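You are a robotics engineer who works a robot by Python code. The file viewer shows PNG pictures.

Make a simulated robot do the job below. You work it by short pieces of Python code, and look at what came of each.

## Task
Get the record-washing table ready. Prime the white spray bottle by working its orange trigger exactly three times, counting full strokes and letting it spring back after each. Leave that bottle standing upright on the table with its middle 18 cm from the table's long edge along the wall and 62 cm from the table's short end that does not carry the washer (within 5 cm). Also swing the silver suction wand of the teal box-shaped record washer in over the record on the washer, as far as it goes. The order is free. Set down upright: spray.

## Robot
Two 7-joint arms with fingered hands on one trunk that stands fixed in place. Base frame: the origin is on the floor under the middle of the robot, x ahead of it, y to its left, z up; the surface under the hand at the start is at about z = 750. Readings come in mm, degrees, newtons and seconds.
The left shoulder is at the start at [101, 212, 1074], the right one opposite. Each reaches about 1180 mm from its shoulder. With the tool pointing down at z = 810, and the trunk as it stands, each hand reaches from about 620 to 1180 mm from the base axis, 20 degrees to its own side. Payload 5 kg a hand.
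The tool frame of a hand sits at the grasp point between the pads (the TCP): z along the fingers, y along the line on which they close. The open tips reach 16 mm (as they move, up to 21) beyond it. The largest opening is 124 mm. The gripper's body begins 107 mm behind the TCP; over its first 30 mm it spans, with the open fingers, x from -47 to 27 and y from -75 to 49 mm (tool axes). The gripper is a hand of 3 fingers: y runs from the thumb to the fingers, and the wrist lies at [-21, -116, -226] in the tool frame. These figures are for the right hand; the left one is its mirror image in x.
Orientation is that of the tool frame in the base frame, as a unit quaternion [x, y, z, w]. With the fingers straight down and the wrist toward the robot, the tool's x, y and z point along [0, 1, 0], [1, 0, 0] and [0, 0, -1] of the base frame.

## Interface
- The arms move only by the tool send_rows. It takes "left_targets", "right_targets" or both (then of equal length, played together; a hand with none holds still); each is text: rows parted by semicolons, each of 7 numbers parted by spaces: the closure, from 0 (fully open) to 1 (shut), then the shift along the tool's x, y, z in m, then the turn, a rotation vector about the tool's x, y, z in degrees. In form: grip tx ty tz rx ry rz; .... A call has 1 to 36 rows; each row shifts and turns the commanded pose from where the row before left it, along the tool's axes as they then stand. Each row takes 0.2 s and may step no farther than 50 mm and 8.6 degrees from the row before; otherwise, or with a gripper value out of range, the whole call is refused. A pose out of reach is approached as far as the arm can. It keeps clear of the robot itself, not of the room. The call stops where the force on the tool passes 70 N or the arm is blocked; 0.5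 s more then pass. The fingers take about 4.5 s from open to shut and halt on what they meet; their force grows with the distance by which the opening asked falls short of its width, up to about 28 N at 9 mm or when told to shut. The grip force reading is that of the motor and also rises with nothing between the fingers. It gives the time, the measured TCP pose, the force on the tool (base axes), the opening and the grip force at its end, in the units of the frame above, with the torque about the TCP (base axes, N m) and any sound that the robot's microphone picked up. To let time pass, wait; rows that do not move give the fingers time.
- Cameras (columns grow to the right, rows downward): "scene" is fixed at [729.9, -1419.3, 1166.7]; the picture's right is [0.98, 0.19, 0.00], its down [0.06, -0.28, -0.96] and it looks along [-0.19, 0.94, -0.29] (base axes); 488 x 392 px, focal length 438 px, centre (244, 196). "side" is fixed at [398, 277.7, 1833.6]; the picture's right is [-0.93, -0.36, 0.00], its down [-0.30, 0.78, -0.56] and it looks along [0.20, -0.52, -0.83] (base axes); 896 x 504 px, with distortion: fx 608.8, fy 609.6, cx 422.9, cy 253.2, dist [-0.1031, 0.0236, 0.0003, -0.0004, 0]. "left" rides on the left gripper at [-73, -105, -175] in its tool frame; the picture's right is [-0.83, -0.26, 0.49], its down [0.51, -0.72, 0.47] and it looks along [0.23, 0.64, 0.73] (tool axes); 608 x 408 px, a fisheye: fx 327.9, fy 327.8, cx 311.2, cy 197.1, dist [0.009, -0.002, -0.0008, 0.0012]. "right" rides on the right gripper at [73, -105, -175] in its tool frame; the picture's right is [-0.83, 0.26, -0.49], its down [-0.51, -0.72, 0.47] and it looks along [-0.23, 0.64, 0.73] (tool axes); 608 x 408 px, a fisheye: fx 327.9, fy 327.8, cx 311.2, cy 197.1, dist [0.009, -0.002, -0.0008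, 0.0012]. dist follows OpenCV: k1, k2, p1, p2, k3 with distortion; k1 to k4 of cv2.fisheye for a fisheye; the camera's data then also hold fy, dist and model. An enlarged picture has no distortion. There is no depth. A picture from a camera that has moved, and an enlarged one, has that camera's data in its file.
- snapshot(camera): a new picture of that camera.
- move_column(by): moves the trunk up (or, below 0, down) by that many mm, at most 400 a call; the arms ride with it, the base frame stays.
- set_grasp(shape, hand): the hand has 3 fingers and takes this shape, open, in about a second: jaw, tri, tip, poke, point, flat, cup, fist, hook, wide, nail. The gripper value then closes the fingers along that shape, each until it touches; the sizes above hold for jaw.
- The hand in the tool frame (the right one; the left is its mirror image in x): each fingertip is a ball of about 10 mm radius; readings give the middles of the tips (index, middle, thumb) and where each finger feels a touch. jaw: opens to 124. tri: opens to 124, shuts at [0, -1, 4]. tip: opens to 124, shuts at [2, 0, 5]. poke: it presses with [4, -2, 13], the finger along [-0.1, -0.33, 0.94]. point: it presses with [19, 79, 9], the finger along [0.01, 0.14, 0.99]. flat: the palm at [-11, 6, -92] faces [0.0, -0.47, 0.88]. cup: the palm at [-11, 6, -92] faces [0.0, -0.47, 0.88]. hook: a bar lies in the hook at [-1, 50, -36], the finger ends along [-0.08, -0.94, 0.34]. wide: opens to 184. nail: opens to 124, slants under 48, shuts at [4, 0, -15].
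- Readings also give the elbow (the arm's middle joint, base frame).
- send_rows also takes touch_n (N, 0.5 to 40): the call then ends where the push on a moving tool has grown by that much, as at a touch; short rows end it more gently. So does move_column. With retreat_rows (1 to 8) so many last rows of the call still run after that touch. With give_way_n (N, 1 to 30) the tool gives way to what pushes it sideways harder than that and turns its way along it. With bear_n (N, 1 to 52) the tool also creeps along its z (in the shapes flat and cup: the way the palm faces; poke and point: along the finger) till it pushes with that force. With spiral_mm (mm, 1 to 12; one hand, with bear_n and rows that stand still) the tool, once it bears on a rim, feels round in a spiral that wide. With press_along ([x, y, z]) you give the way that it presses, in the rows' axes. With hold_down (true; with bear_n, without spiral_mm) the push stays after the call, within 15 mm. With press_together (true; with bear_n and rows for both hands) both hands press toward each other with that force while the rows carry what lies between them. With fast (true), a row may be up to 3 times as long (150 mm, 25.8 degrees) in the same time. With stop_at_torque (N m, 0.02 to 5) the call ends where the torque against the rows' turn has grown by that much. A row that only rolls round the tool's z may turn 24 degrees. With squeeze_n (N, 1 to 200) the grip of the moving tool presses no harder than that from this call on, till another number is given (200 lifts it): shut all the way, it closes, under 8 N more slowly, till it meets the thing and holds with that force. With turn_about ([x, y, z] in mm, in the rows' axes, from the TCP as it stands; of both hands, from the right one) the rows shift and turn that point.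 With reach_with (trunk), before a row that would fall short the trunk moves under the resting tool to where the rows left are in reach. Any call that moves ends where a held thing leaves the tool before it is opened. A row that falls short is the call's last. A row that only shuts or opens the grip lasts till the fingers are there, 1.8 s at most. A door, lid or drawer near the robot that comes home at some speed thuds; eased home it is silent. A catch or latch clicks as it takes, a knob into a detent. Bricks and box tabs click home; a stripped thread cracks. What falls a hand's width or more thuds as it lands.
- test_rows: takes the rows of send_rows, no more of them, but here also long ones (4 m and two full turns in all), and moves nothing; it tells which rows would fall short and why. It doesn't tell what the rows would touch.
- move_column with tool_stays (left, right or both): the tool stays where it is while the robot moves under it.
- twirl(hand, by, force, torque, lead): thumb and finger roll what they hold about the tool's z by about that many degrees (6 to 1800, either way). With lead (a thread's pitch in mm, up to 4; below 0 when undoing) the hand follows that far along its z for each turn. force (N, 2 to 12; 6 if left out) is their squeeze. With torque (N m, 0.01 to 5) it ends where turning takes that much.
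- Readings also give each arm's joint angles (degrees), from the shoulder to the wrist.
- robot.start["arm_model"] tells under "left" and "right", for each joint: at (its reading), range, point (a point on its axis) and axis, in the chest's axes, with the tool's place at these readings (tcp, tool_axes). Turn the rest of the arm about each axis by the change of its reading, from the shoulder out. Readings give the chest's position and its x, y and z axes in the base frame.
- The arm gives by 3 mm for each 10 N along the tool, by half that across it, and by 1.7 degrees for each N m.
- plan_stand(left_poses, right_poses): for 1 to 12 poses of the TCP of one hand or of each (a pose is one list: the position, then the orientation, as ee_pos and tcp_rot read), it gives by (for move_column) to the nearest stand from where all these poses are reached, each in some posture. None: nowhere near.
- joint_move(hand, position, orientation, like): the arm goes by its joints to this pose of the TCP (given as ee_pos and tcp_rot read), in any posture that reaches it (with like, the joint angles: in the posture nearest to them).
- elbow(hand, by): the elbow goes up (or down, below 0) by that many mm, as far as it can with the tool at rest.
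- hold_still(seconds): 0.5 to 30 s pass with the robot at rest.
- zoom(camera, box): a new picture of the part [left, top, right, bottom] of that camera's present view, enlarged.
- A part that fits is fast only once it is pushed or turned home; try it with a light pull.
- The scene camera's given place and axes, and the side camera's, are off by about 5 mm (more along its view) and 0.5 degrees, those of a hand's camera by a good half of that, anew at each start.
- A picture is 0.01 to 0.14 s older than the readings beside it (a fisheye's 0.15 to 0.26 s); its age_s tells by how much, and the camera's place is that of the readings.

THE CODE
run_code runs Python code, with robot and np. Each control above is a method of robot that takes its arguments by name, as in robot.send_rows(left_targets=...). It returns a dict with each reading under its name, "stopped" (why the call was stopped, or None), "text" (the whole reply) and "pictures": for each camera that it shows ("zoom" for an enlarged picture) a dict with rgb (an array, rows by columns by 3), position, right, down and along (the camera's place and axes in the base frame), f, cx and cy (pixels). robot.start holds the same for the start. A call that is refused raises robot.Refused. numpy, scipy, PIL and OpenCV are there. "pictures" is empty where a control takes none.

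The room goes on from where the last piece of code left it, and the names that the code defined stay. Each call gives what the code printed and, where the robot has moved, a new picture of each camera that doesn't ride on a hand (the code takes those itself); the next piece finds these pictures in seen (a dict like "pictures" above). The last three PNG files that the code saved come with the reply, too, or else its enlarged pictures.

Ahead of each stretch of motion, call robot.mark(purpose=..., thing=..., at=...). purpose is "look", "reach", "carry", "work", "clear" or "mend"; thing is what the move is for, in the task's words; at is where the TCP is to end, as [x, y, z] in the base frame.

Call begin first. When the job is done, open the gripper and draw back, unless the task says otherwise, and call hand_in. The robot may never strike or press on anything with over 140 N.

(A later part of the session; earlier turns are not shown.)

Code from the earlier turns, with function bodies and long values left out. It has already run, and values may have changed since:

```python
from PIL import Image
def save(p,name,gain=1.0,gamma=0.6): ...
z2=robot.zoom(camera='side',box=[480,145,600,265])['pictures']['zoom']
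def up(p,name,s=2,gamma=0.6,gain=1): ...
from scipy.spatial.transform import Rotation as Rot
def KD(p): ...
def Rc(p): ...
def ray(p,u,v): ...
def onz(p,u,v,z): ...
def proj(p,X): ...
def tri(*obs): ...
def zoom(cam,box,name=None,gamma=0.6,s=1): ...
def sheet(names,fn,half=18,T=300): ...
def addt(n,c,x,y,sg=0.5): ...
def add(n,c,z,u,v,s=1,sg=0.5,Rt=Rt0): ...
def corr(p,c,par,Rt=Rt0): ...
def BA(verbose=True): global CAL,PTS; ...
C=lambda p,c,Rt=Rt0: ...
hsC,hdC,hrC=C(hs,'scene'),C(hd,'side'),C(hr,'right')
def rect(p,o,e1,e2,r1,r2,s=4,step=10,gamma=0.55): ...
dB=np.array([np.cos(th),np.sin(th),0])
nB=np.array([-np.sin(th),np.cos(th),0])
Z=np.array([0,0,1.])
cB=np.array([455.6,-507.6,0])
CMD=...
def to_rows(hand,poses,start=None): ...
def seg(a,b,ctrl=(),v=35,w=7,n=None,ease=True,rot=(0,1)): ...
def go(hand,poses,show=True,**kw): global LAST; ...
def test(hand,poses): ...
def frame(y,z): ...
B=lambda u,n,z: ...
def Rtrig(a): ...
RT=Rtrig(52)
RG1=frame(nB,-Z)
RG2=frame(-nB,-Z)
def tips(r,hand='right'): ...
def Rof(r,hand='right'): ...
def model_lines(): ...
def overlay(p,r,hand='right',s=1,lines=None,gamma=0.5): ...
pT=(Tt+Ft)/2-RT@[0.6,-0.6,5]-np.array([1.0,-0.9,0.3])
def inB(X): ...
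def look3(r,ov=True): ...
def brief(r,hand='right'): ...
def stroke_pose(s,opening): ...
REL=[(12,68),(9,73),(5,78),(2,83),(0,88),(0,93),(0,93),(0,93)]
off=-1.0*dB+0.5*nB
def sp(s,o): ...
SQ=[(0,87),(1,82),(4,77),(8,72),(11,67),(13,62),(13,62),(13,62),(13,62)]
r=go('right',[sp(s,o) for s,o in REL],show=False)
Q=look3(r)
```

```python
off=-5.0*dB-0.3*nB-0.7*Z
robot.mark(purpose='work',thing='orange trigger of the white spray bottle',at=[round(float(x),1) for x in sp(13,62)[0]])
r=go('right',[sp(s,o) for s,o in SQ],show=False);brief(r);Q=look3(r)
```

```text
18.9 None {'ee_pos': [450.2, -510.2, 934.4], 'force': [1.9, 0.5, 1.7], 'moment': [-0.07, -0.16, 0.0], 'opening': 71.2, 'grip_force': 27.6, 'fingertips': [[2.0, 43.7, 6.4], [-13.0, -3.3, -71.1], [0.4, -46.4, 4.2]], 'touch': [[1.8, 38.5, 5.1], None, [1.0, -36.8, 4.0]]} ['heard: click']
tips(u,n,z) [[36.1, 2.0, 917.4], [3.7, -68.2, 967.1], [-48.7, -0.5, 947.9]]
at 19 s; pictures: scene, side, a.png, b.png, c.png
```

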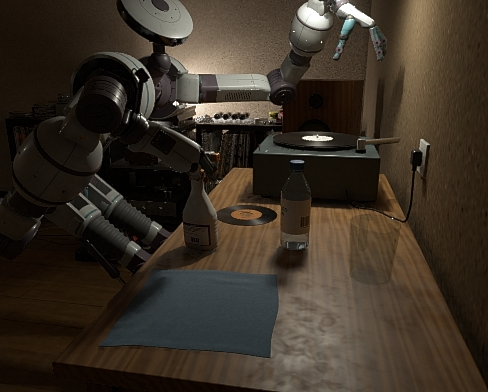

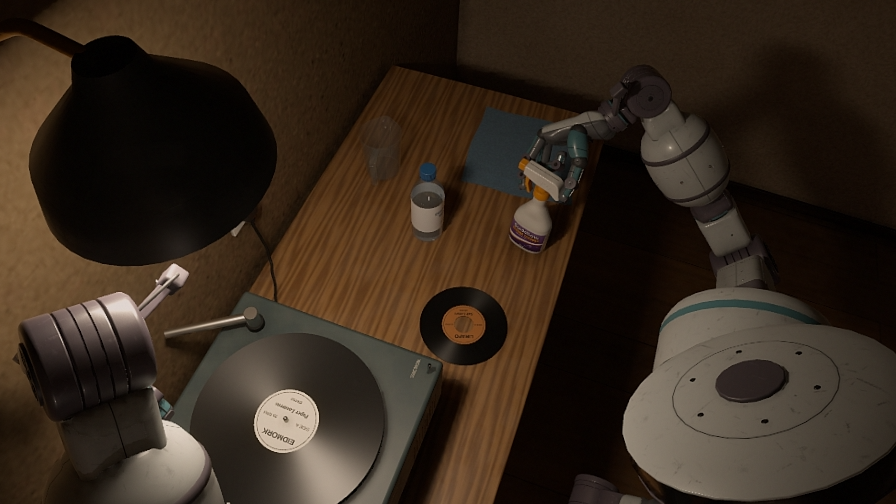

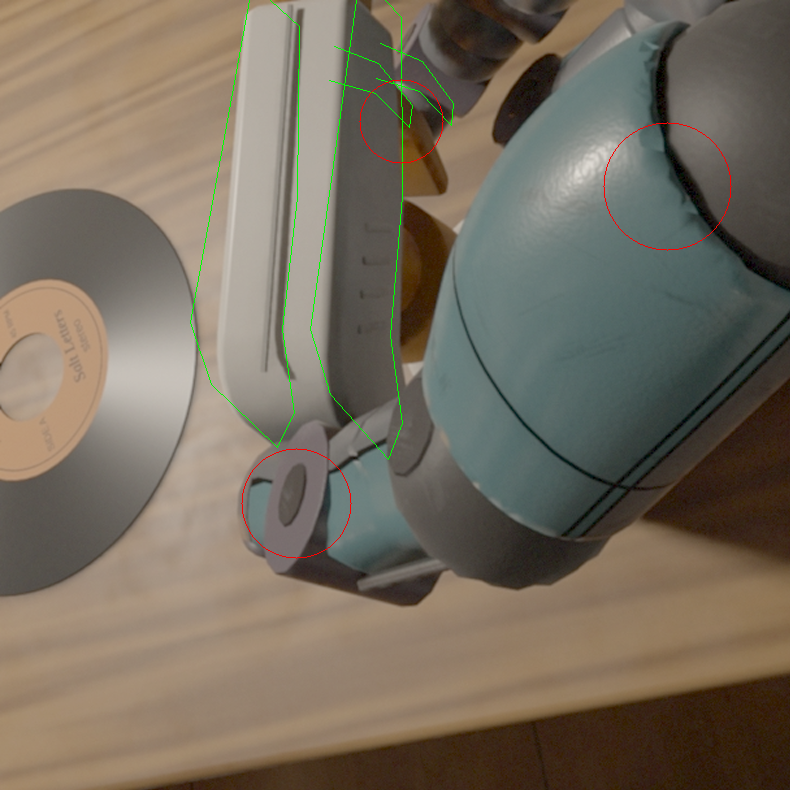

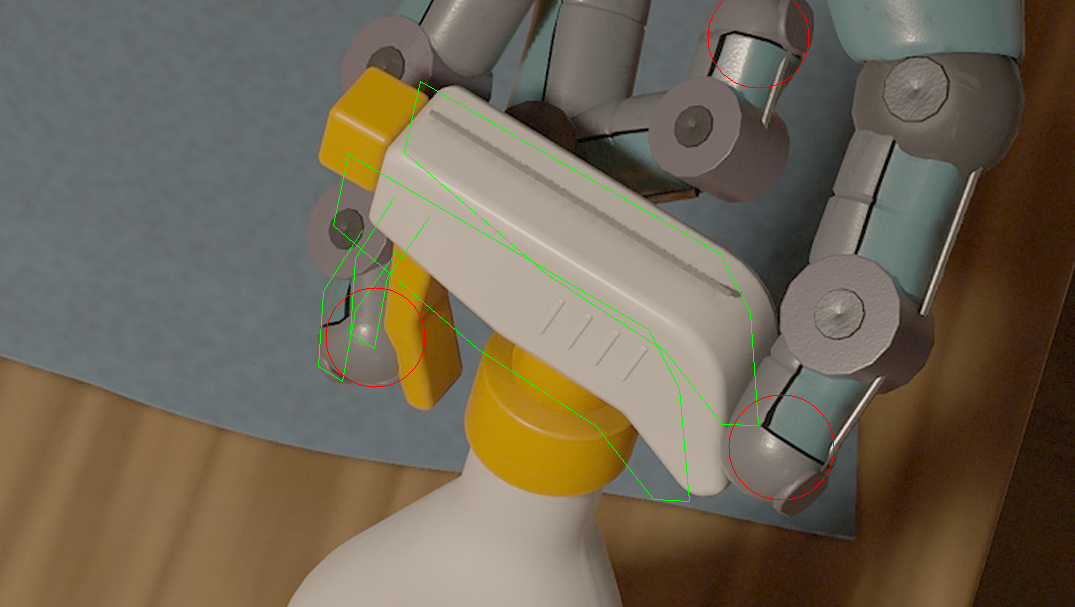

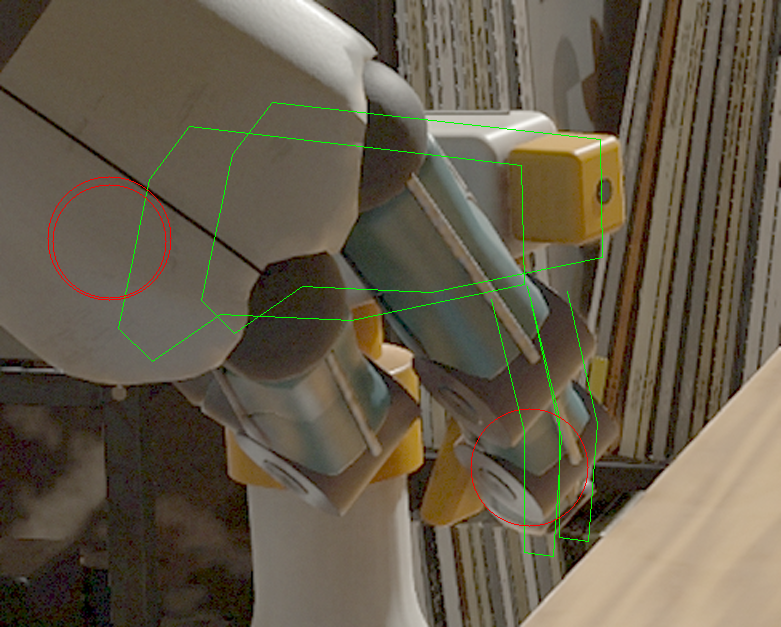

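```python
off=-6.0*dB-0.3*nB-0.7*Z
robot.mark(purpose='clear',thing='orange trigger of the white spray bottle',at=[round(float(x),1) for x in sp(0,93)[0]])
r=go('right',[sp(s,o) for s,o in [(13,68),(11,73),(7,78),(3,83),(0,88),(0,94),(0,100),(0,106),(0,110),(0,110)]],show=False);brief(r);Q=look3(r)
def clear_head(poses,c):
    out=[]
    pts=np.array([[0,65,4],[0,62,-20],[3,55,-45],[0,-66,3],[0,-62,-25],[0,-55,-55],[-13,-4,-56],[-14,15,-40],[-15,40,-45]])
    for p,Rm,g in poses:
        X=p+pts@Rm.T-c;X=np.c_[X@dB,X@nB,X[:,2]];d=[]
        for lo,hi in [((-39,-13,931),(58,13,975)),((39,-6,905),(48,6,950)),((-17,-17,880),(17,17,931))]:
            d.append(np.linalg.norm(np.maximum(0,np.maximum(np.array(lo)-X,X-np.array(hi))),axis=1).min()-11)
        out.append(min(d))
    return np.array(out)
c2=cB-7*dB-nB
for RG in (RG1,RG2):
    print(np.degrees(Rot.from_matrix(RT.T@RG).magnitude()))
    a=CMD['right'];ps=seg(a,(c2+1012*Z+3*dB,RG,0.0),ctrl=[a[0]-80*RT[:,2],c2+1030*Z-50*nB],rot=(0.12,1),v=30,w=8.2)
    print(len(ps),clear_head(ps,c2));test('right',ps)
```

```text
21.6 None {'ee_pos': [454.4, -513.3, 934.9], 'force': [-0.3, 0.5, 0.4], 'moment': [-0.01, 0.02, 0.01], 'opening': 109.0, 'grip_force': 0.1, 'fingertips': [[-0.5, 65.3, 4.9], [-12.9, -3.9, -56.6], [0.7, -66.1, 2.6]]} []
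tips(u,n,z) [[62.1, -2.2, 912.4], [4.2, -58.4, 959.6], [-62.8, -3.3, 953.4]]
108.74551242297366
25 [ 3.3  5.9  4.7  3.1  2.9  4.3  5.3  5.3  3.9  1.1 -0.4  5.1 12.7 19.3
 24.4 29.  33.2 36.9 40.  42.6 44.7 46.5 48.  49.4 50.6]
every row is in reach
right fingertips at the last pose, as now bent (base frame): [[474.0, -447.0, 1008.0], [464.0, -516.0, 1070.0], [432.0, -571.0, 1010.0]]
95.16860487020044
22 [ 3.6  6.   4.   2.7  5.   4.5  6.2 11.2 18.  25.2 31.5 36.2 39.1 41.2
 43.  44.6 46.1 47.5 48.7 49.9 50.9 50.6]
right hand would fall short: row 16, 17, 18, 19, 20, 21 (row 16: joint 1, 6 at its end (1 is at the shoulder); short by 3.0 mm and 3.0 degrees; another posture of the arm reaches the last pose; with reach_with the robot looks for a place from which the rows are in reach)
right fingertips at the last pose, as now bent (base frame): [[432.0, -570.0, 1007.0], [442.0, -500.0, 1069.0], [474.0, -446.0, 1009.0]]
at 22 s; pictures: scene, side, a.png, b.png, c.png
```

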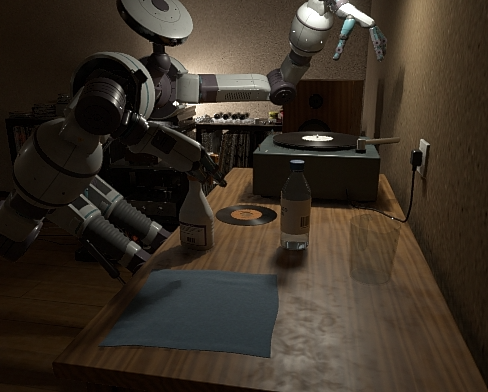

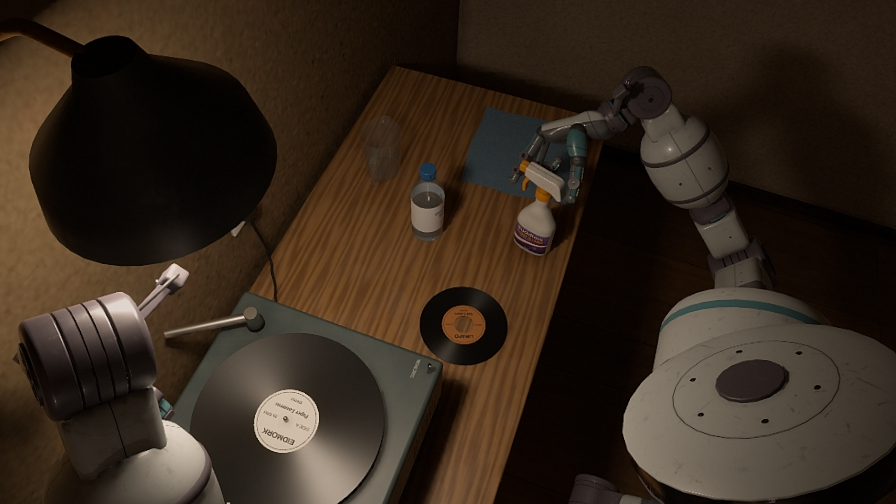

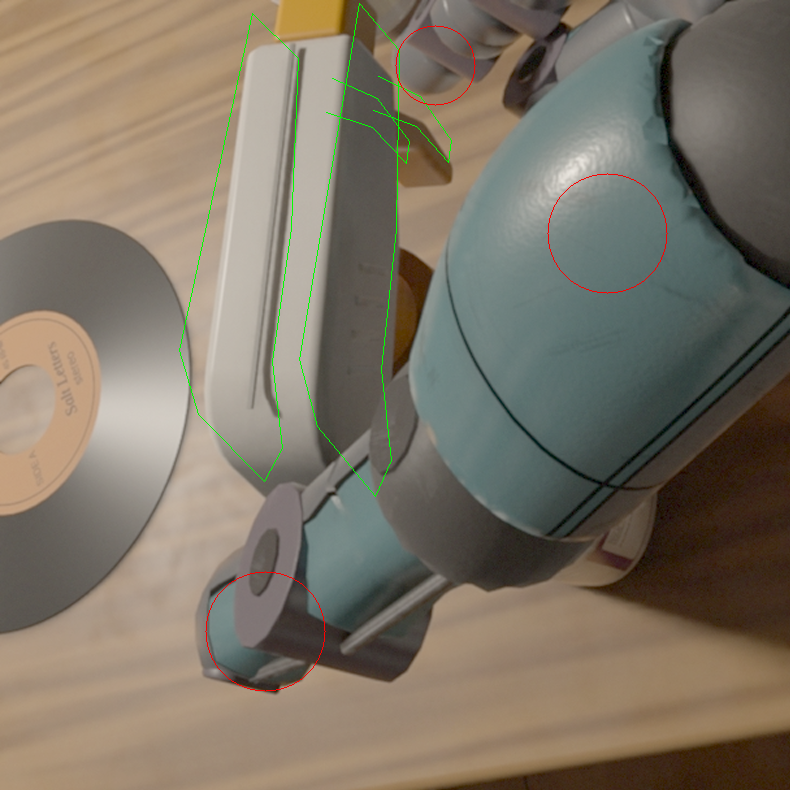

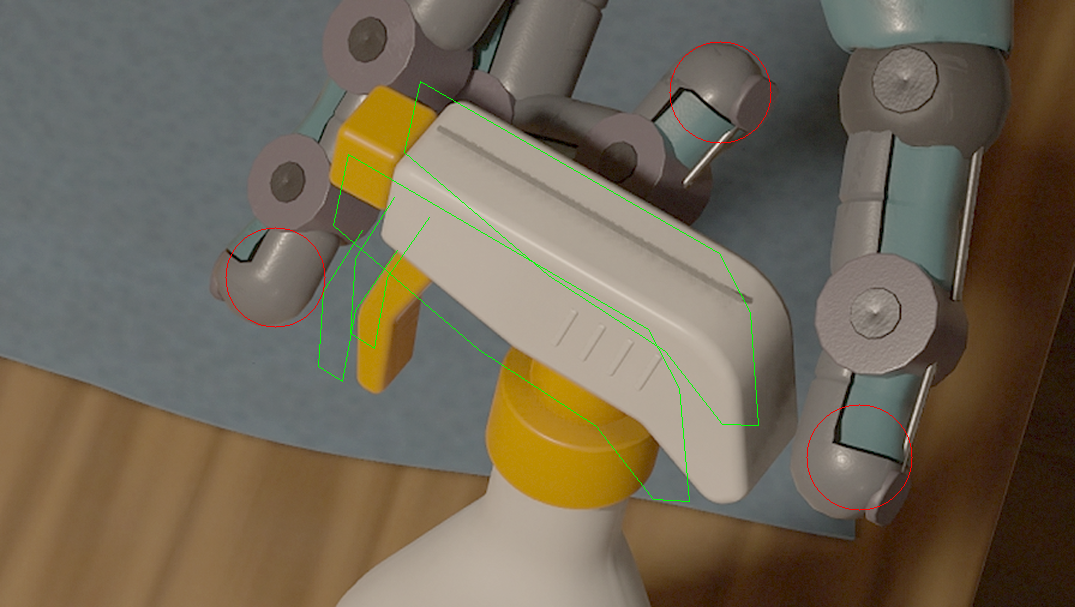

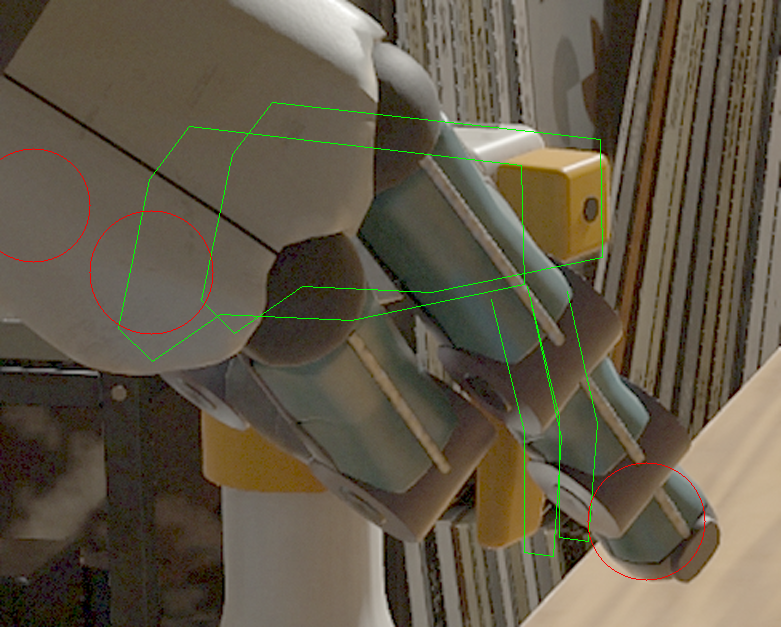

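```python
qd=C(Q[1],'side')
a0=onz(hdC,336,92,976);b0=onz(hdC,589,241,976)
a1=onz(qd,438/1.2,128/1.2,976);b1=onz(qd,753/1.2,302/1.2,976)
dth=np.arctan2(*(a1-b1)[1::-1])-np.arctan2(*(a0-b0)[1::-1]);dRz=Rot.from_rotvec([0,0,dth]).as_matrix()
cB=(a1+dRz@(cB-a0))*[1,1,0];dB=dRz@dB;nB=dRz@nB;print(cB,np.degrees(np.arctan2(dB[1],dB[0])))
RG=frame(nB,-Z)
a=CMD['right'];preG=(B(2,0,1005),RG,0.0)
for k1,k2,k3,r0 in [(90,60,1035,0.22),(100,70,1035,0.25),(110,70,1040,0.22),(110,60,1040,0.28)]:
    ps=seg(a,preG,ctrl=[a[0]-k1*RT[:,2]-12*dB,B(0,-k2,k3)],rot=(r0,1),v=30,w=8.2,ease=False)
    print(len(ps),clear_head(ps,cB))
```

```text
[ 447.8 -507.     0. ] -16.559738603318326
18 [ 3.1  2.4  8.7 14.3 13.5 10.7  6.7  6.2 10.4 16.8 22.3 26.3 28.9 31.5
 34.6 38.1 42.2 47.1]
18 [ 2.6  4.3 12.  18.8 21.5 19.3 15.7 13.9 14.9 18.5 23.5 27.4 29.7 30.9
 33.  36.4 41.  47.1]
18 [ 2.3  6.2 14.7 21.8 21.9 19.8 17.7 17.6 19.5 23.3 27.7 31.1 32.9 33.5
 34.8 37.4 41.4 47.1]
19 [ 2.6  5.1 12.8 19.6 25.1 25.  21.4 18.6 18.  19.8 23.9 28.4 31.5 33.
 34.4 36.6 39.3 42.8 47.1]
at 22 s; pictures: none, as the robot has not moved
```

```python
ps=seg(a,preG,ctrl=[a[0]-100*RT[:,2]-9*dB,B(0,-70,1037)],rot=(0.25,1),v=30,w=8.0,ease=False)
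ps=[((a[0]+ps[0][0])/2,a[1],0.07)]+[(p,Rm,max(0,0.035-0.035*i)) for i,(p,Rm,g) in enumerate(ps)]
print(clear_head(ps,cB))
t=robot.test_rows(right_targets=to_rows('right',ps+[(B(2,0,962),RG,0)]))['text'];print(t)
if t.startswith('every'):
    robot.mark(purpose='reach',thing='white spray bottle',at=[round(float(x),1) for x in B(2,0,963)])
    r=go('right',ps)
    r=robot.set_grasp(shape='jaw',hand='right');brief(r)
    Q=look3(r)
```

```text
[ 5.4  3.2  4.1 11.3 17.9 22.1 20.7 17.5 15.  14.8 17.1 21.4 26.  29.2
 30.8 32.  34.1 37.2 41.5 47.1]
every row is in reach
right fingertips at the last pose, as now bent (base frame): [[470.0, -446.0, 957.0], [462.0, -516.0, 1020.0], [432.0, -572.0, 960.0]]
time_s: 26.1
right_ee_pos: [451.4, -509.4, 1005.0]
right_tcp_rot: [0.142, 0.99, 0.0, 0.001]
right_force: [0.2, -0.4, -0.1]
right_moment: [0.02, -0.02, -0.02]
right_opening: 124.0
right_grip_force: 0.1
right_shape: tip
right_fingertips: [[-0.1, 70.7, 3.7], [-12.9, -3.9, -56.6], [0.3, -72.2, 1.8]]
right_joint angles: [24.4, 72.2, 49.1, 114.8, 119.8, -105.7, -43.7]
right_elbow: [98.2, -672.3, 952.6]
right joints allow a turn about the tool's z of: [120.0, -50.0]
trunk travel left (down, up): [-263.0, 301.0]
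chest position: [84.8, -0.2, 1087.0]
chest axes: [[0.8013, -0.0001, -0.5983], [0.0, 1.0, -0.0001], [0.5983, 0.0001, 0.8013]]
err [ 1.7 -1.8  0. ] [-0.  -0.1  0.2]
27.0 None {'ee_pos': [451.4, -509.6, 1005.1], 'force': [0.1, 0.5, -0.5], 'moment': [0.01, 0.0, -0.04], 'opening': 121.2, 'grip_force': 0.0, 'fingertips': [[8.2, 67.7, 4.7], [-15.1, 67.6, 5.5], [0.3, -72.2, 1.8]]} []
tips(u,n,z) [[-4.0, 66.3, 1000.5], [19.3, 66.2, 999.7], [3.9, -73.6, 1003.2]]
at 27 s; pictures: scene, side, a.png, b.png, c.png
```

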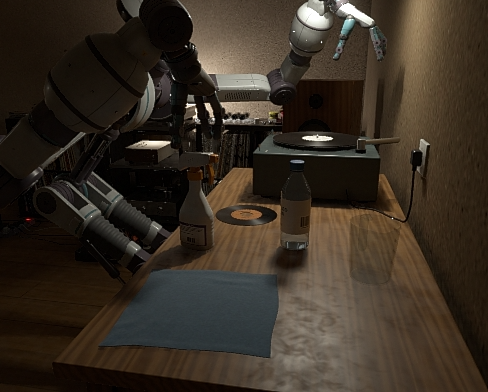

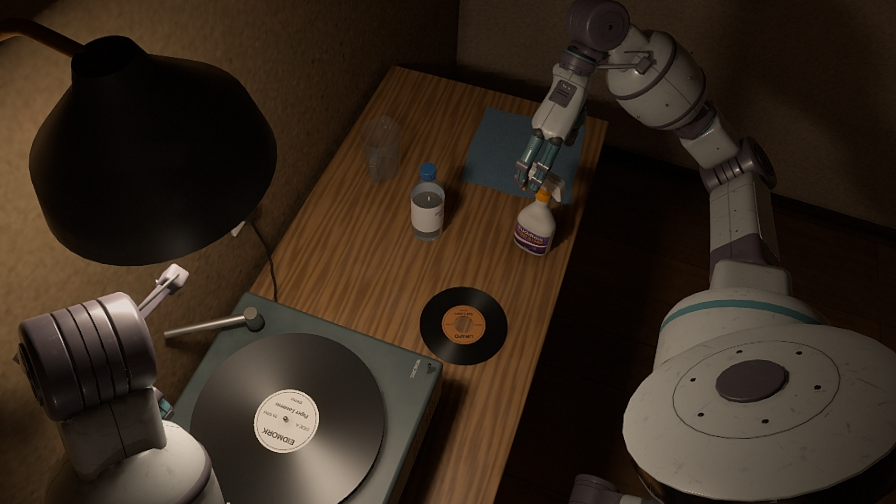

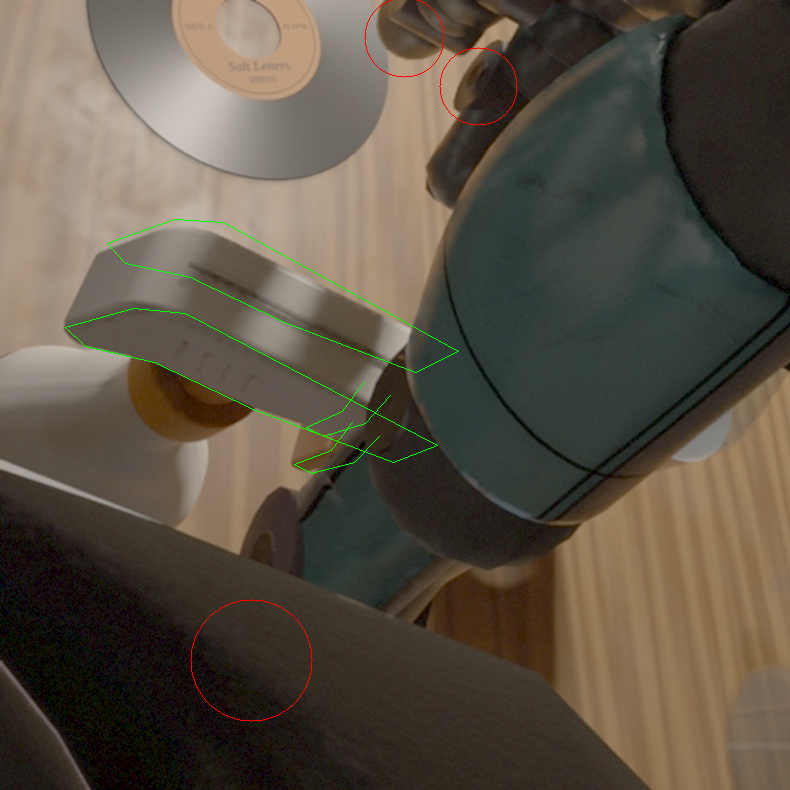

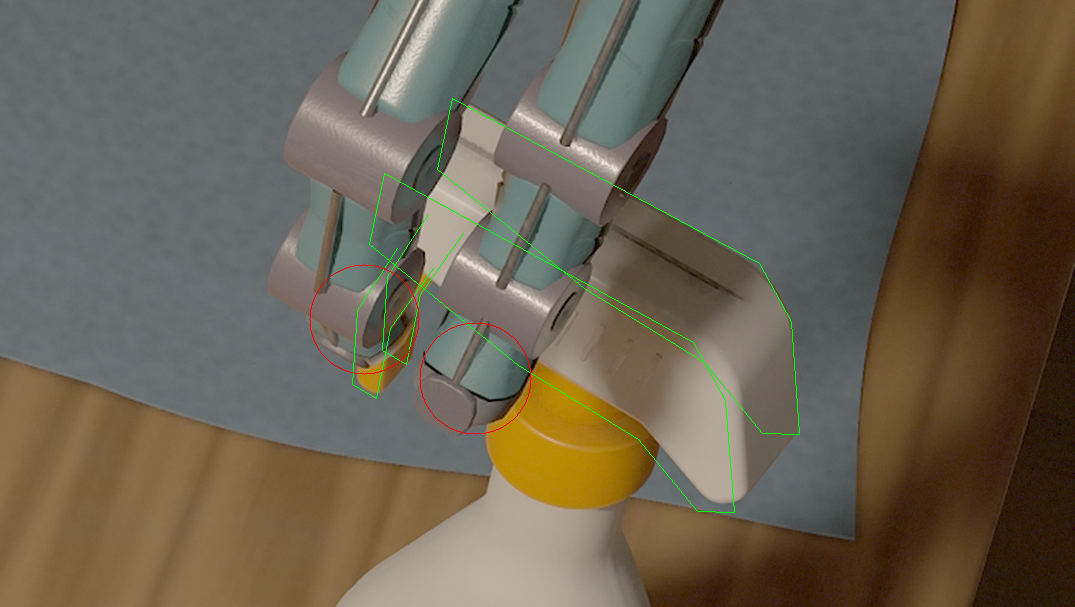

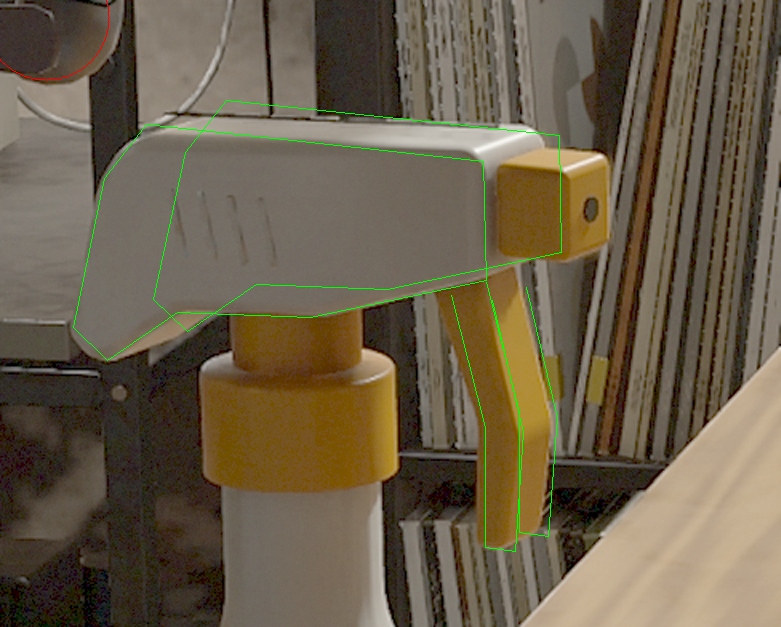

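```python
pG=B(-1.5,1.5,960)
ps=seg(CMD['right'],(pG,RG,0.55),n=7)+[(pG,RG,0.72),(pG,RG,1.0),(pG,RG,1.0),(pG,RG,1.0)]
r=go('right',ps,show=False);brief(r);Q=look3(r)
```

```text
30.9 None {'ee_pos': [448.3, -507.3, 961.7], 'force': [0.0, 0.1, 1.6], 'moment': [0.09, -0.03, -0.04], 'opening': 22.9, 'grip_force': 28.0, 'fingertips': [[8.4, 18.8, 4.1], [-15.8, 20.1, 3.3], [0.1, -17.7, 1.2]], 'touch': [[8.1, 11.8, 4.5], [-16.2, 12.9, 4.0], [1.1, -11.3, 2.2]]} []
tips(u,n,z) [[-7.9, 18.7, 957.7], [16.3, 20.0, 958.5], [0.4, -17.8, 960.4]]
at 31 s; pictures: scene, side, a.png, b.png, c.png
```

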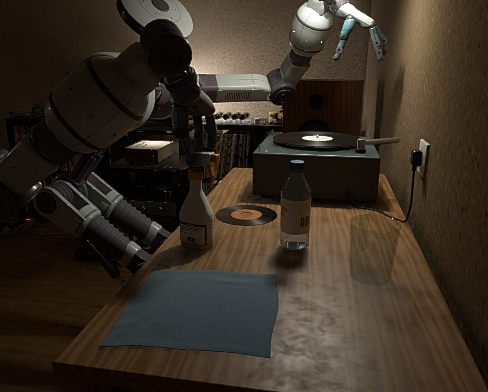

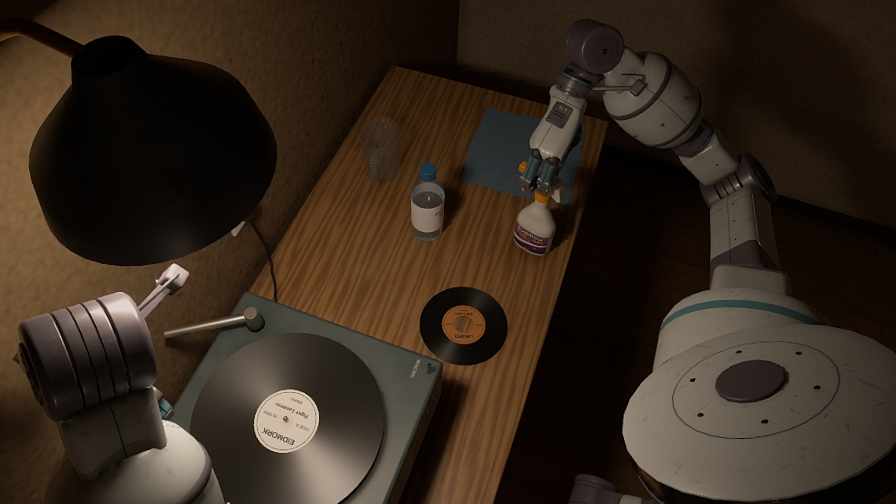

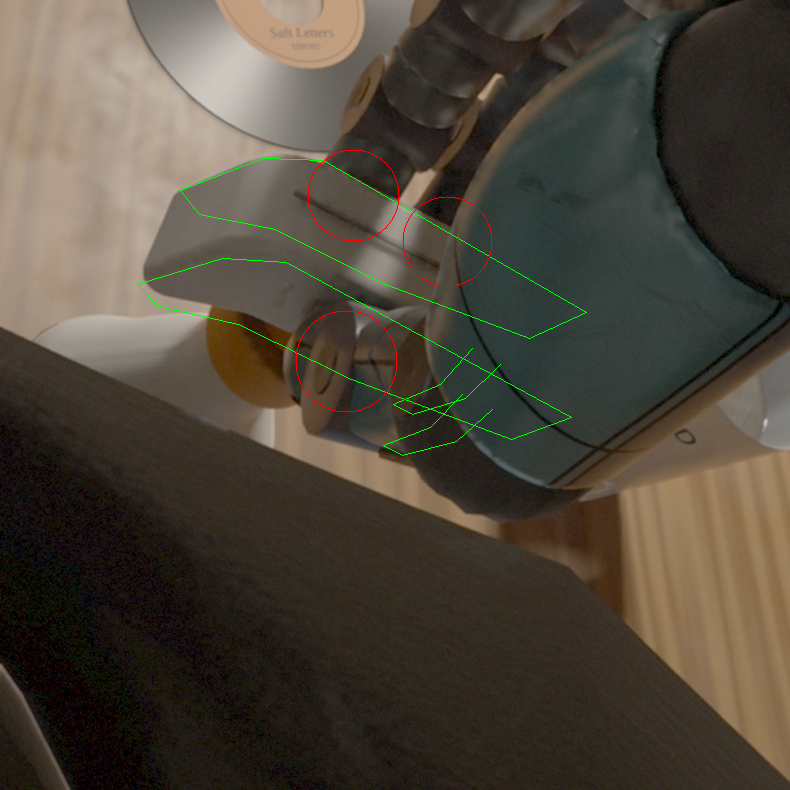

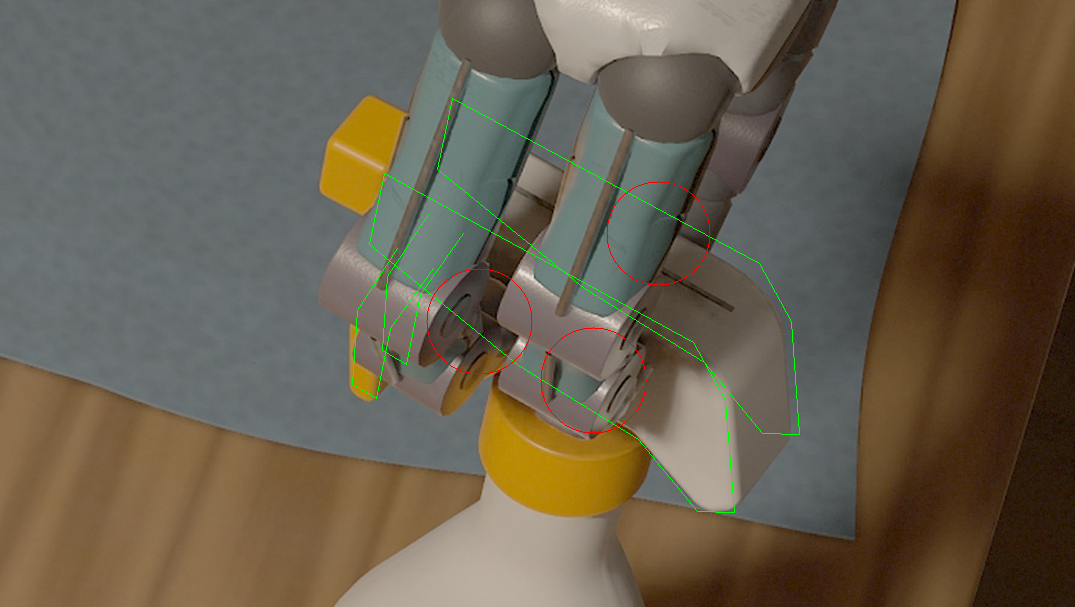

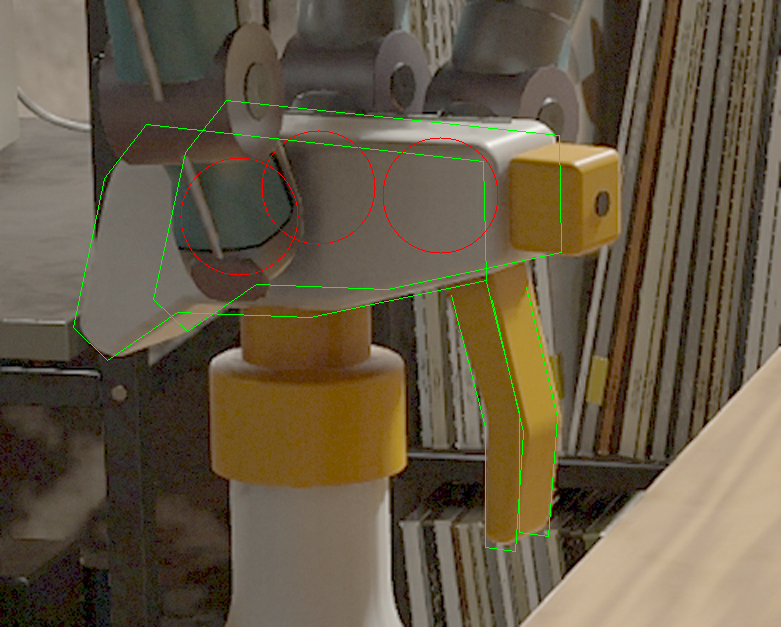

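```python
goal=np.array([781.,-330.,0])
a=CMD['right']
lift=[(a[0]+h*Z,RG,1.0) for h in (4,12,22)]
ps=lift+seg(lift[-1],(goal+975*Z,RG,1.0),ctrl=[a[0]+[0,20,62],[470,-290,1005],[660,-290,1005],goal+[-5,0,1020]],v=34)
P=np.array([p[0] for p in ps]);print(len(ps),np.linalg.norm(P[:,:2]-[671,-460],axis=1).min());print(P[::2])
t=robot.test_rows(right_targets=to_rows('right',ps+[(goal+958*Z,RG,1)]))['text'];print(t)
if t.startswith('every') and len(ps)<=36:
    robot.mark(purpose='carry',thing='white spray bottle',at=[781,-330,962])
    r=go('right',ps)
    q1=zoom('scene',[300,140,400,240],'a.png',s=2,gamma=0.5);q2=zoom('side',[280,150,420,280],'b.png')
```

```text
30 142.34285406826444
[[ 446.8 -505.2  964. ]
 [ 446.8 -505.2  982. ]
 [ 447.1 -500.5  987.7]
 [ 448.5 -490.3  993.7]
 [ 453.1 -470.7  999.7]
 [ 465.7 -438.6 1004.7]
 [ 492.6 -397.3 1007.6]
 [ 538.1 -357.1 1008.5]
 [ 598.5 -329.3 1008.2]
 [ 661.7 -318.  1007. ]
 [ 714.3 -318.4 1004.1]
 [ 749.4 -323.   998.8]
 [ 768.4 -327.   991.9]
 [ 777.1 -329.1  984.8]
 [ 780.4 -329.9  978.2]]
every row is in reach
right fingertips at the last pose, as now bent (base frame): [[780.0, -310.0, 954.0], [803.0, -316.0, 954.0], [777.0, -349.0, 956.0]]
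time_s: 37.8
right_ee_pos: [783.1, -329.0, 976.1]
right_tcp_rot: [0.145, 0.989, 0.001, 0.0]
right_force: [0.2, 0.5, -5.0]
right_moment: [-0.03, 0.01, 0.01]
right_opening: 23.0
right_grip_force: 27.7
right_shape: jaw
right_fingertips: [[8.4, 18.8, 4.1], [-15.0, 20.1, 4.2], [1.1, -19.3, 2.1]]
right_touch: [[8.2, 12.3, 3.8], [-15.9, 12.5, 4.5], [1.2, -11.8, 3.2]]
right_joint angles: [-12.9, 126.5, 44.9, 86.5, 146.3, -60.7, -62.5]
right_elbow: [349.8, -579.3, 1254.3]
right joints allow a turn about the tool's z of: [60.0, -100.0]
trunk travel left (down, up): [-263.0, 301.0]
chest position: [85.3, -0.5, 1087.1]
chest axes: [[0.801, 0.0002, -0.5987], [0.0, 1.0, 0.0002], [0.5987, -0.0001, 0.801]]
err [2.1 1.  1.1] [ 0.1 -0.  -0.1]
at 38 s; pictures: scene, side, a.png, b.png
```

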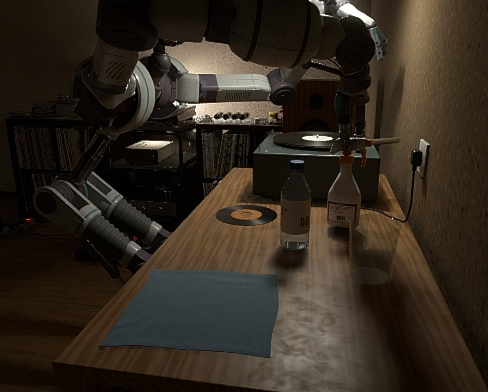

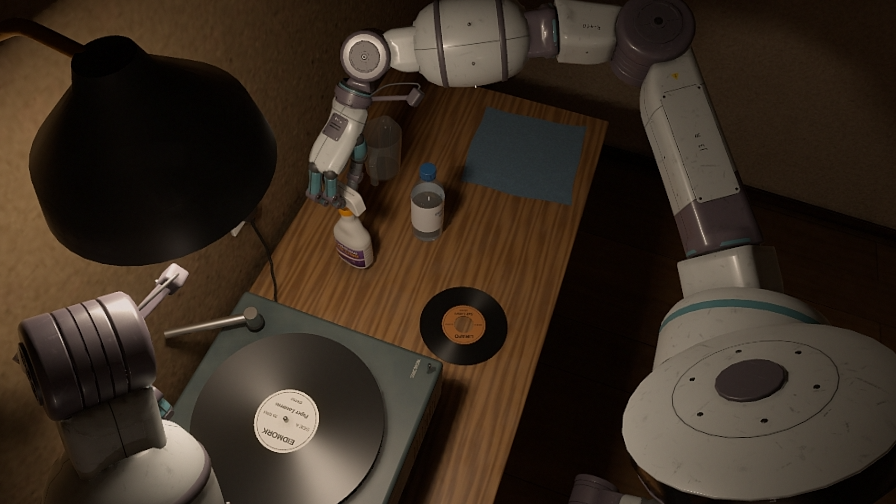

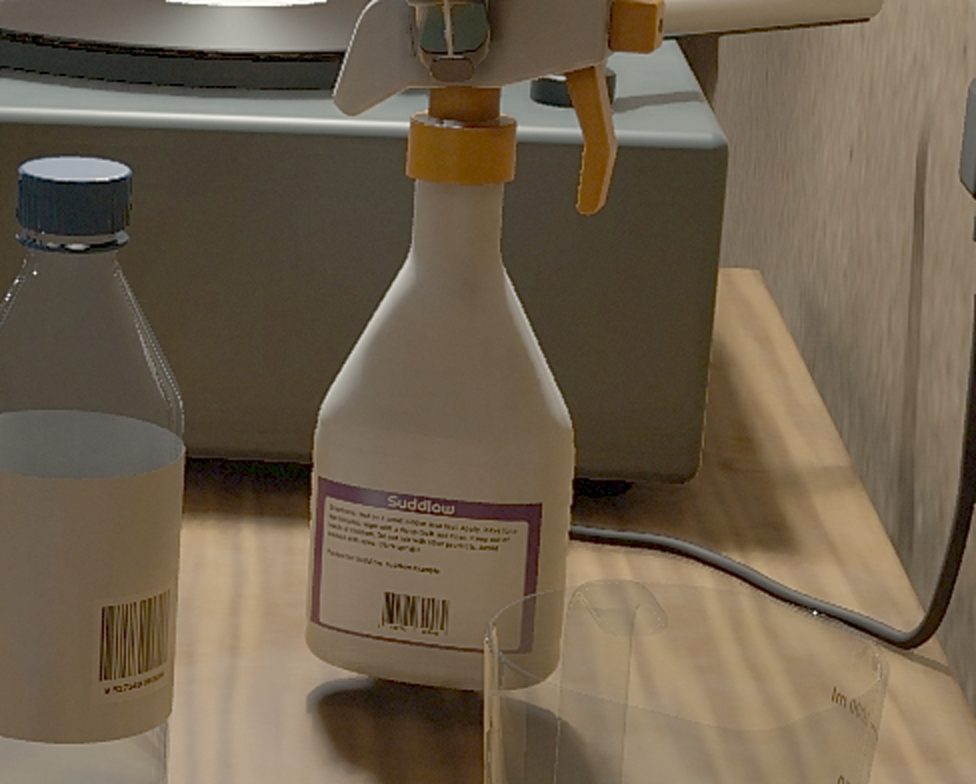

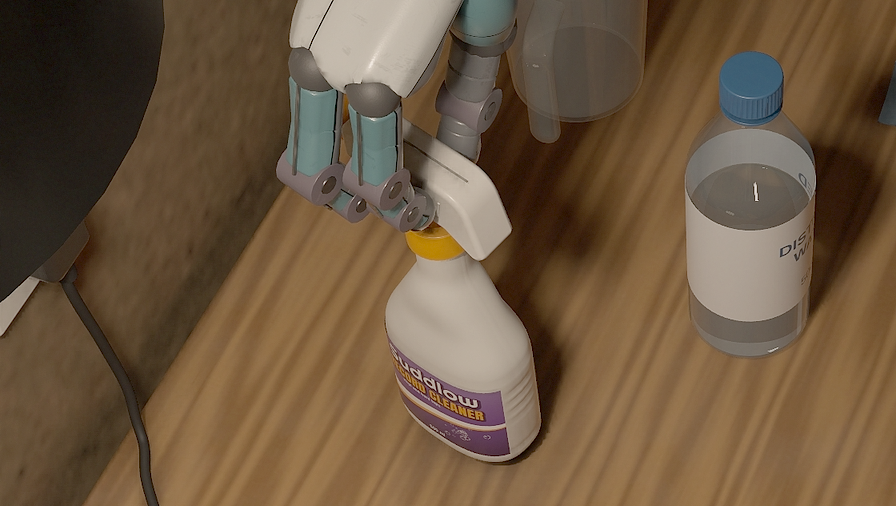

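```python
def body_lines(c,dz=0):
    t=np.linspace(0,2*np.pi,50);se=lambda x:np.sign(x)*np.abs(x)**0.75
    return [[c+A*se(np.cos(x))*dB+Bn*se(np.sin(x))*nB+(z+dz)*Z for x in t] for A,Bn,z in[(43,23,754),(43,23,825)]]+[[c+16.5*np.cos(x)*dB+16.5*np.sin(x)*nB+(z+dz)*Z for x in t] for z in(912,931)]
c=np.array(r['right_ee_pos'])*[1,1,0]
Image.fromarray(overlay(C(q1,'scene'),r,s=1.5,lines=body_lines(c,14.5))).save('a.png')
Image.fromarray(overlay(C(q2,'side'),r,s=1,lines=body_lines(c,14.5))).save('b.png')
Image.fromarray(overlay(C(z2,'side'),r,s=1,lines=body_lines(np.array([455.6,-507.6,0])))).save('c.png')
```

```text
at 38 s; pictures: a.png, b.png, c.png
```

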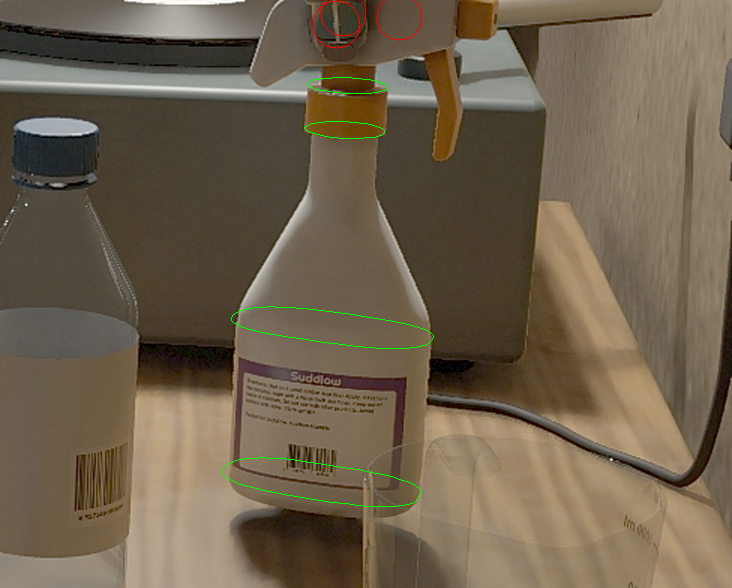

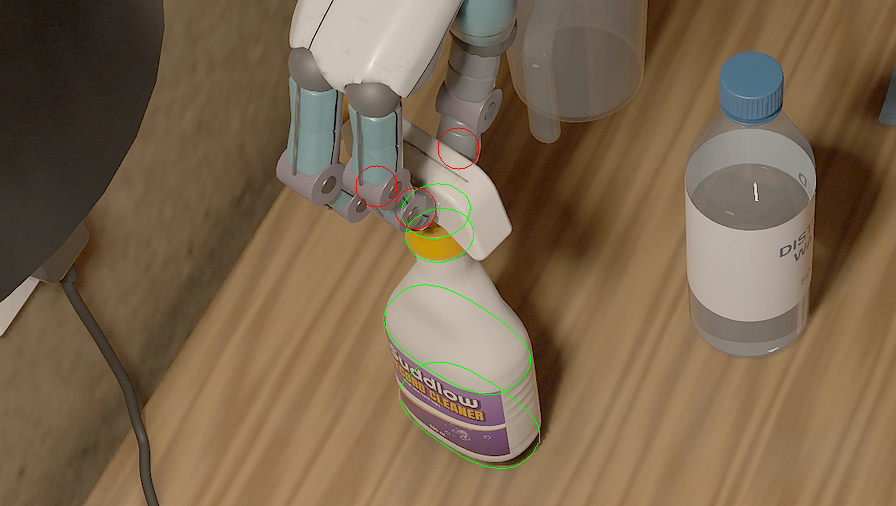

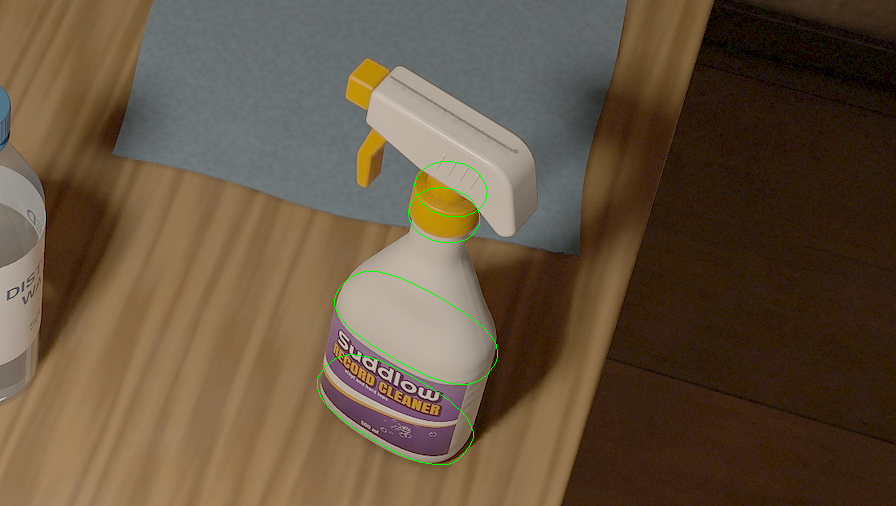

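```python
a=CMD['right']
ps=[(a[0]-h*Z,RG,1.0) for h in (4,8,11,13,15,17,19)]
r=go('right',ps,show=False,touch_n=4);brief(r)
```

```text
39.7 stopped in row 7 (right hand): the force on the tool changed by as much as was asked; the commanded pose now lies on the row's line, as far along as the tool got {'ee_pos': [783.1, -330.0, 962.5], 'force': [-0.4, 0.1, -4.4], 'moment': [0.0, 0.01, 0.02], 'opening': 23.0, 'grip_force': 28.0, 'fingertips': [[8.4, 18.8, 4.1], [-15.0, 20.1, 4.2], [1.1, -19.3, 2.1]], 'touch': [[8.2, 12.0, 3.5], [-15.5, 13.2, 4.2], [1.3, -11.9, 3.5]]} []
at 40 s; pictures: scene, side
```

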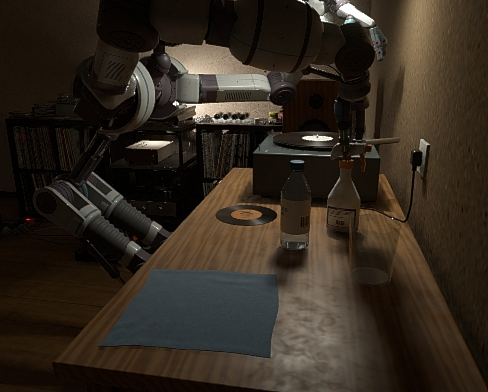

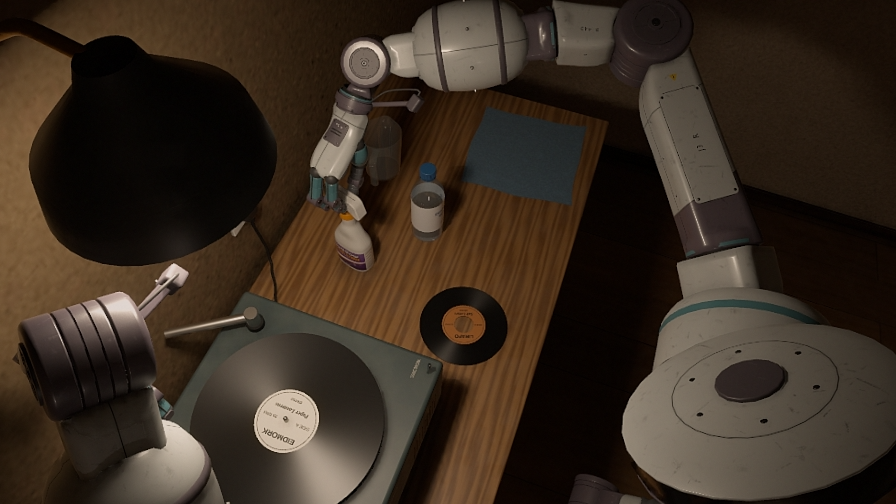

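```python
a=CMD['right'];a[1]=RG
endR=np.array([700.,-420,1110])
robot.mark(purpose='clear',thing='white spray bottle',at=endR.tolist())
p1=a[0]+[0,-1,-1.5]
r=go('right',[(p1,RG,1.0),(p1,RG,0.76),(p1,RG,0.5)],show=False);brief(r)
if not r['stopped'] and r['right_opening']>50 and not any(r.get('right_touch') or []):
    ps=seg(CMD['right'],(endR,RG,0.0),ctrl=[p1+[0,0,75],p1+[0,0,140]],v=32)
    r=go('right',ps,show=False);brief(r)
q1=zoom('scene',[300,140,400,240],'a.png',s=2,gamma=0.5);q2=zoom('side',[280,150,420,280],'b.png')
```

```text
41.9 None {'ee_pos': [781.4, -332.8, 962.2], 'force': [0.2, 0.2, 0.3], 'moment': [0.03, -0.01, -0.03], 'opening': 61.3, 'grip_force': 0.0, 'fingertips': [[7.7, 39.2, 4.8], [-16.1, 41.1, 4.9], [0.7, -41.7, 4.5]]} []
44.4 None {'ee_pos': [699.0, -421.1, 1108.7], 'force': [0.4, -0.2, 0.2], 'moment': [-0.01, -0.02, 0.03], 'opening': 115.9, 'grip_force': 0.0, 'fingertips': [[8.9, 68.5, 3.2], [-16.1, 68.8, 5.2], [0.6, -69.5, 2.5]]} []
at 44 s; pictures: scene, side, a.png, b.png
```

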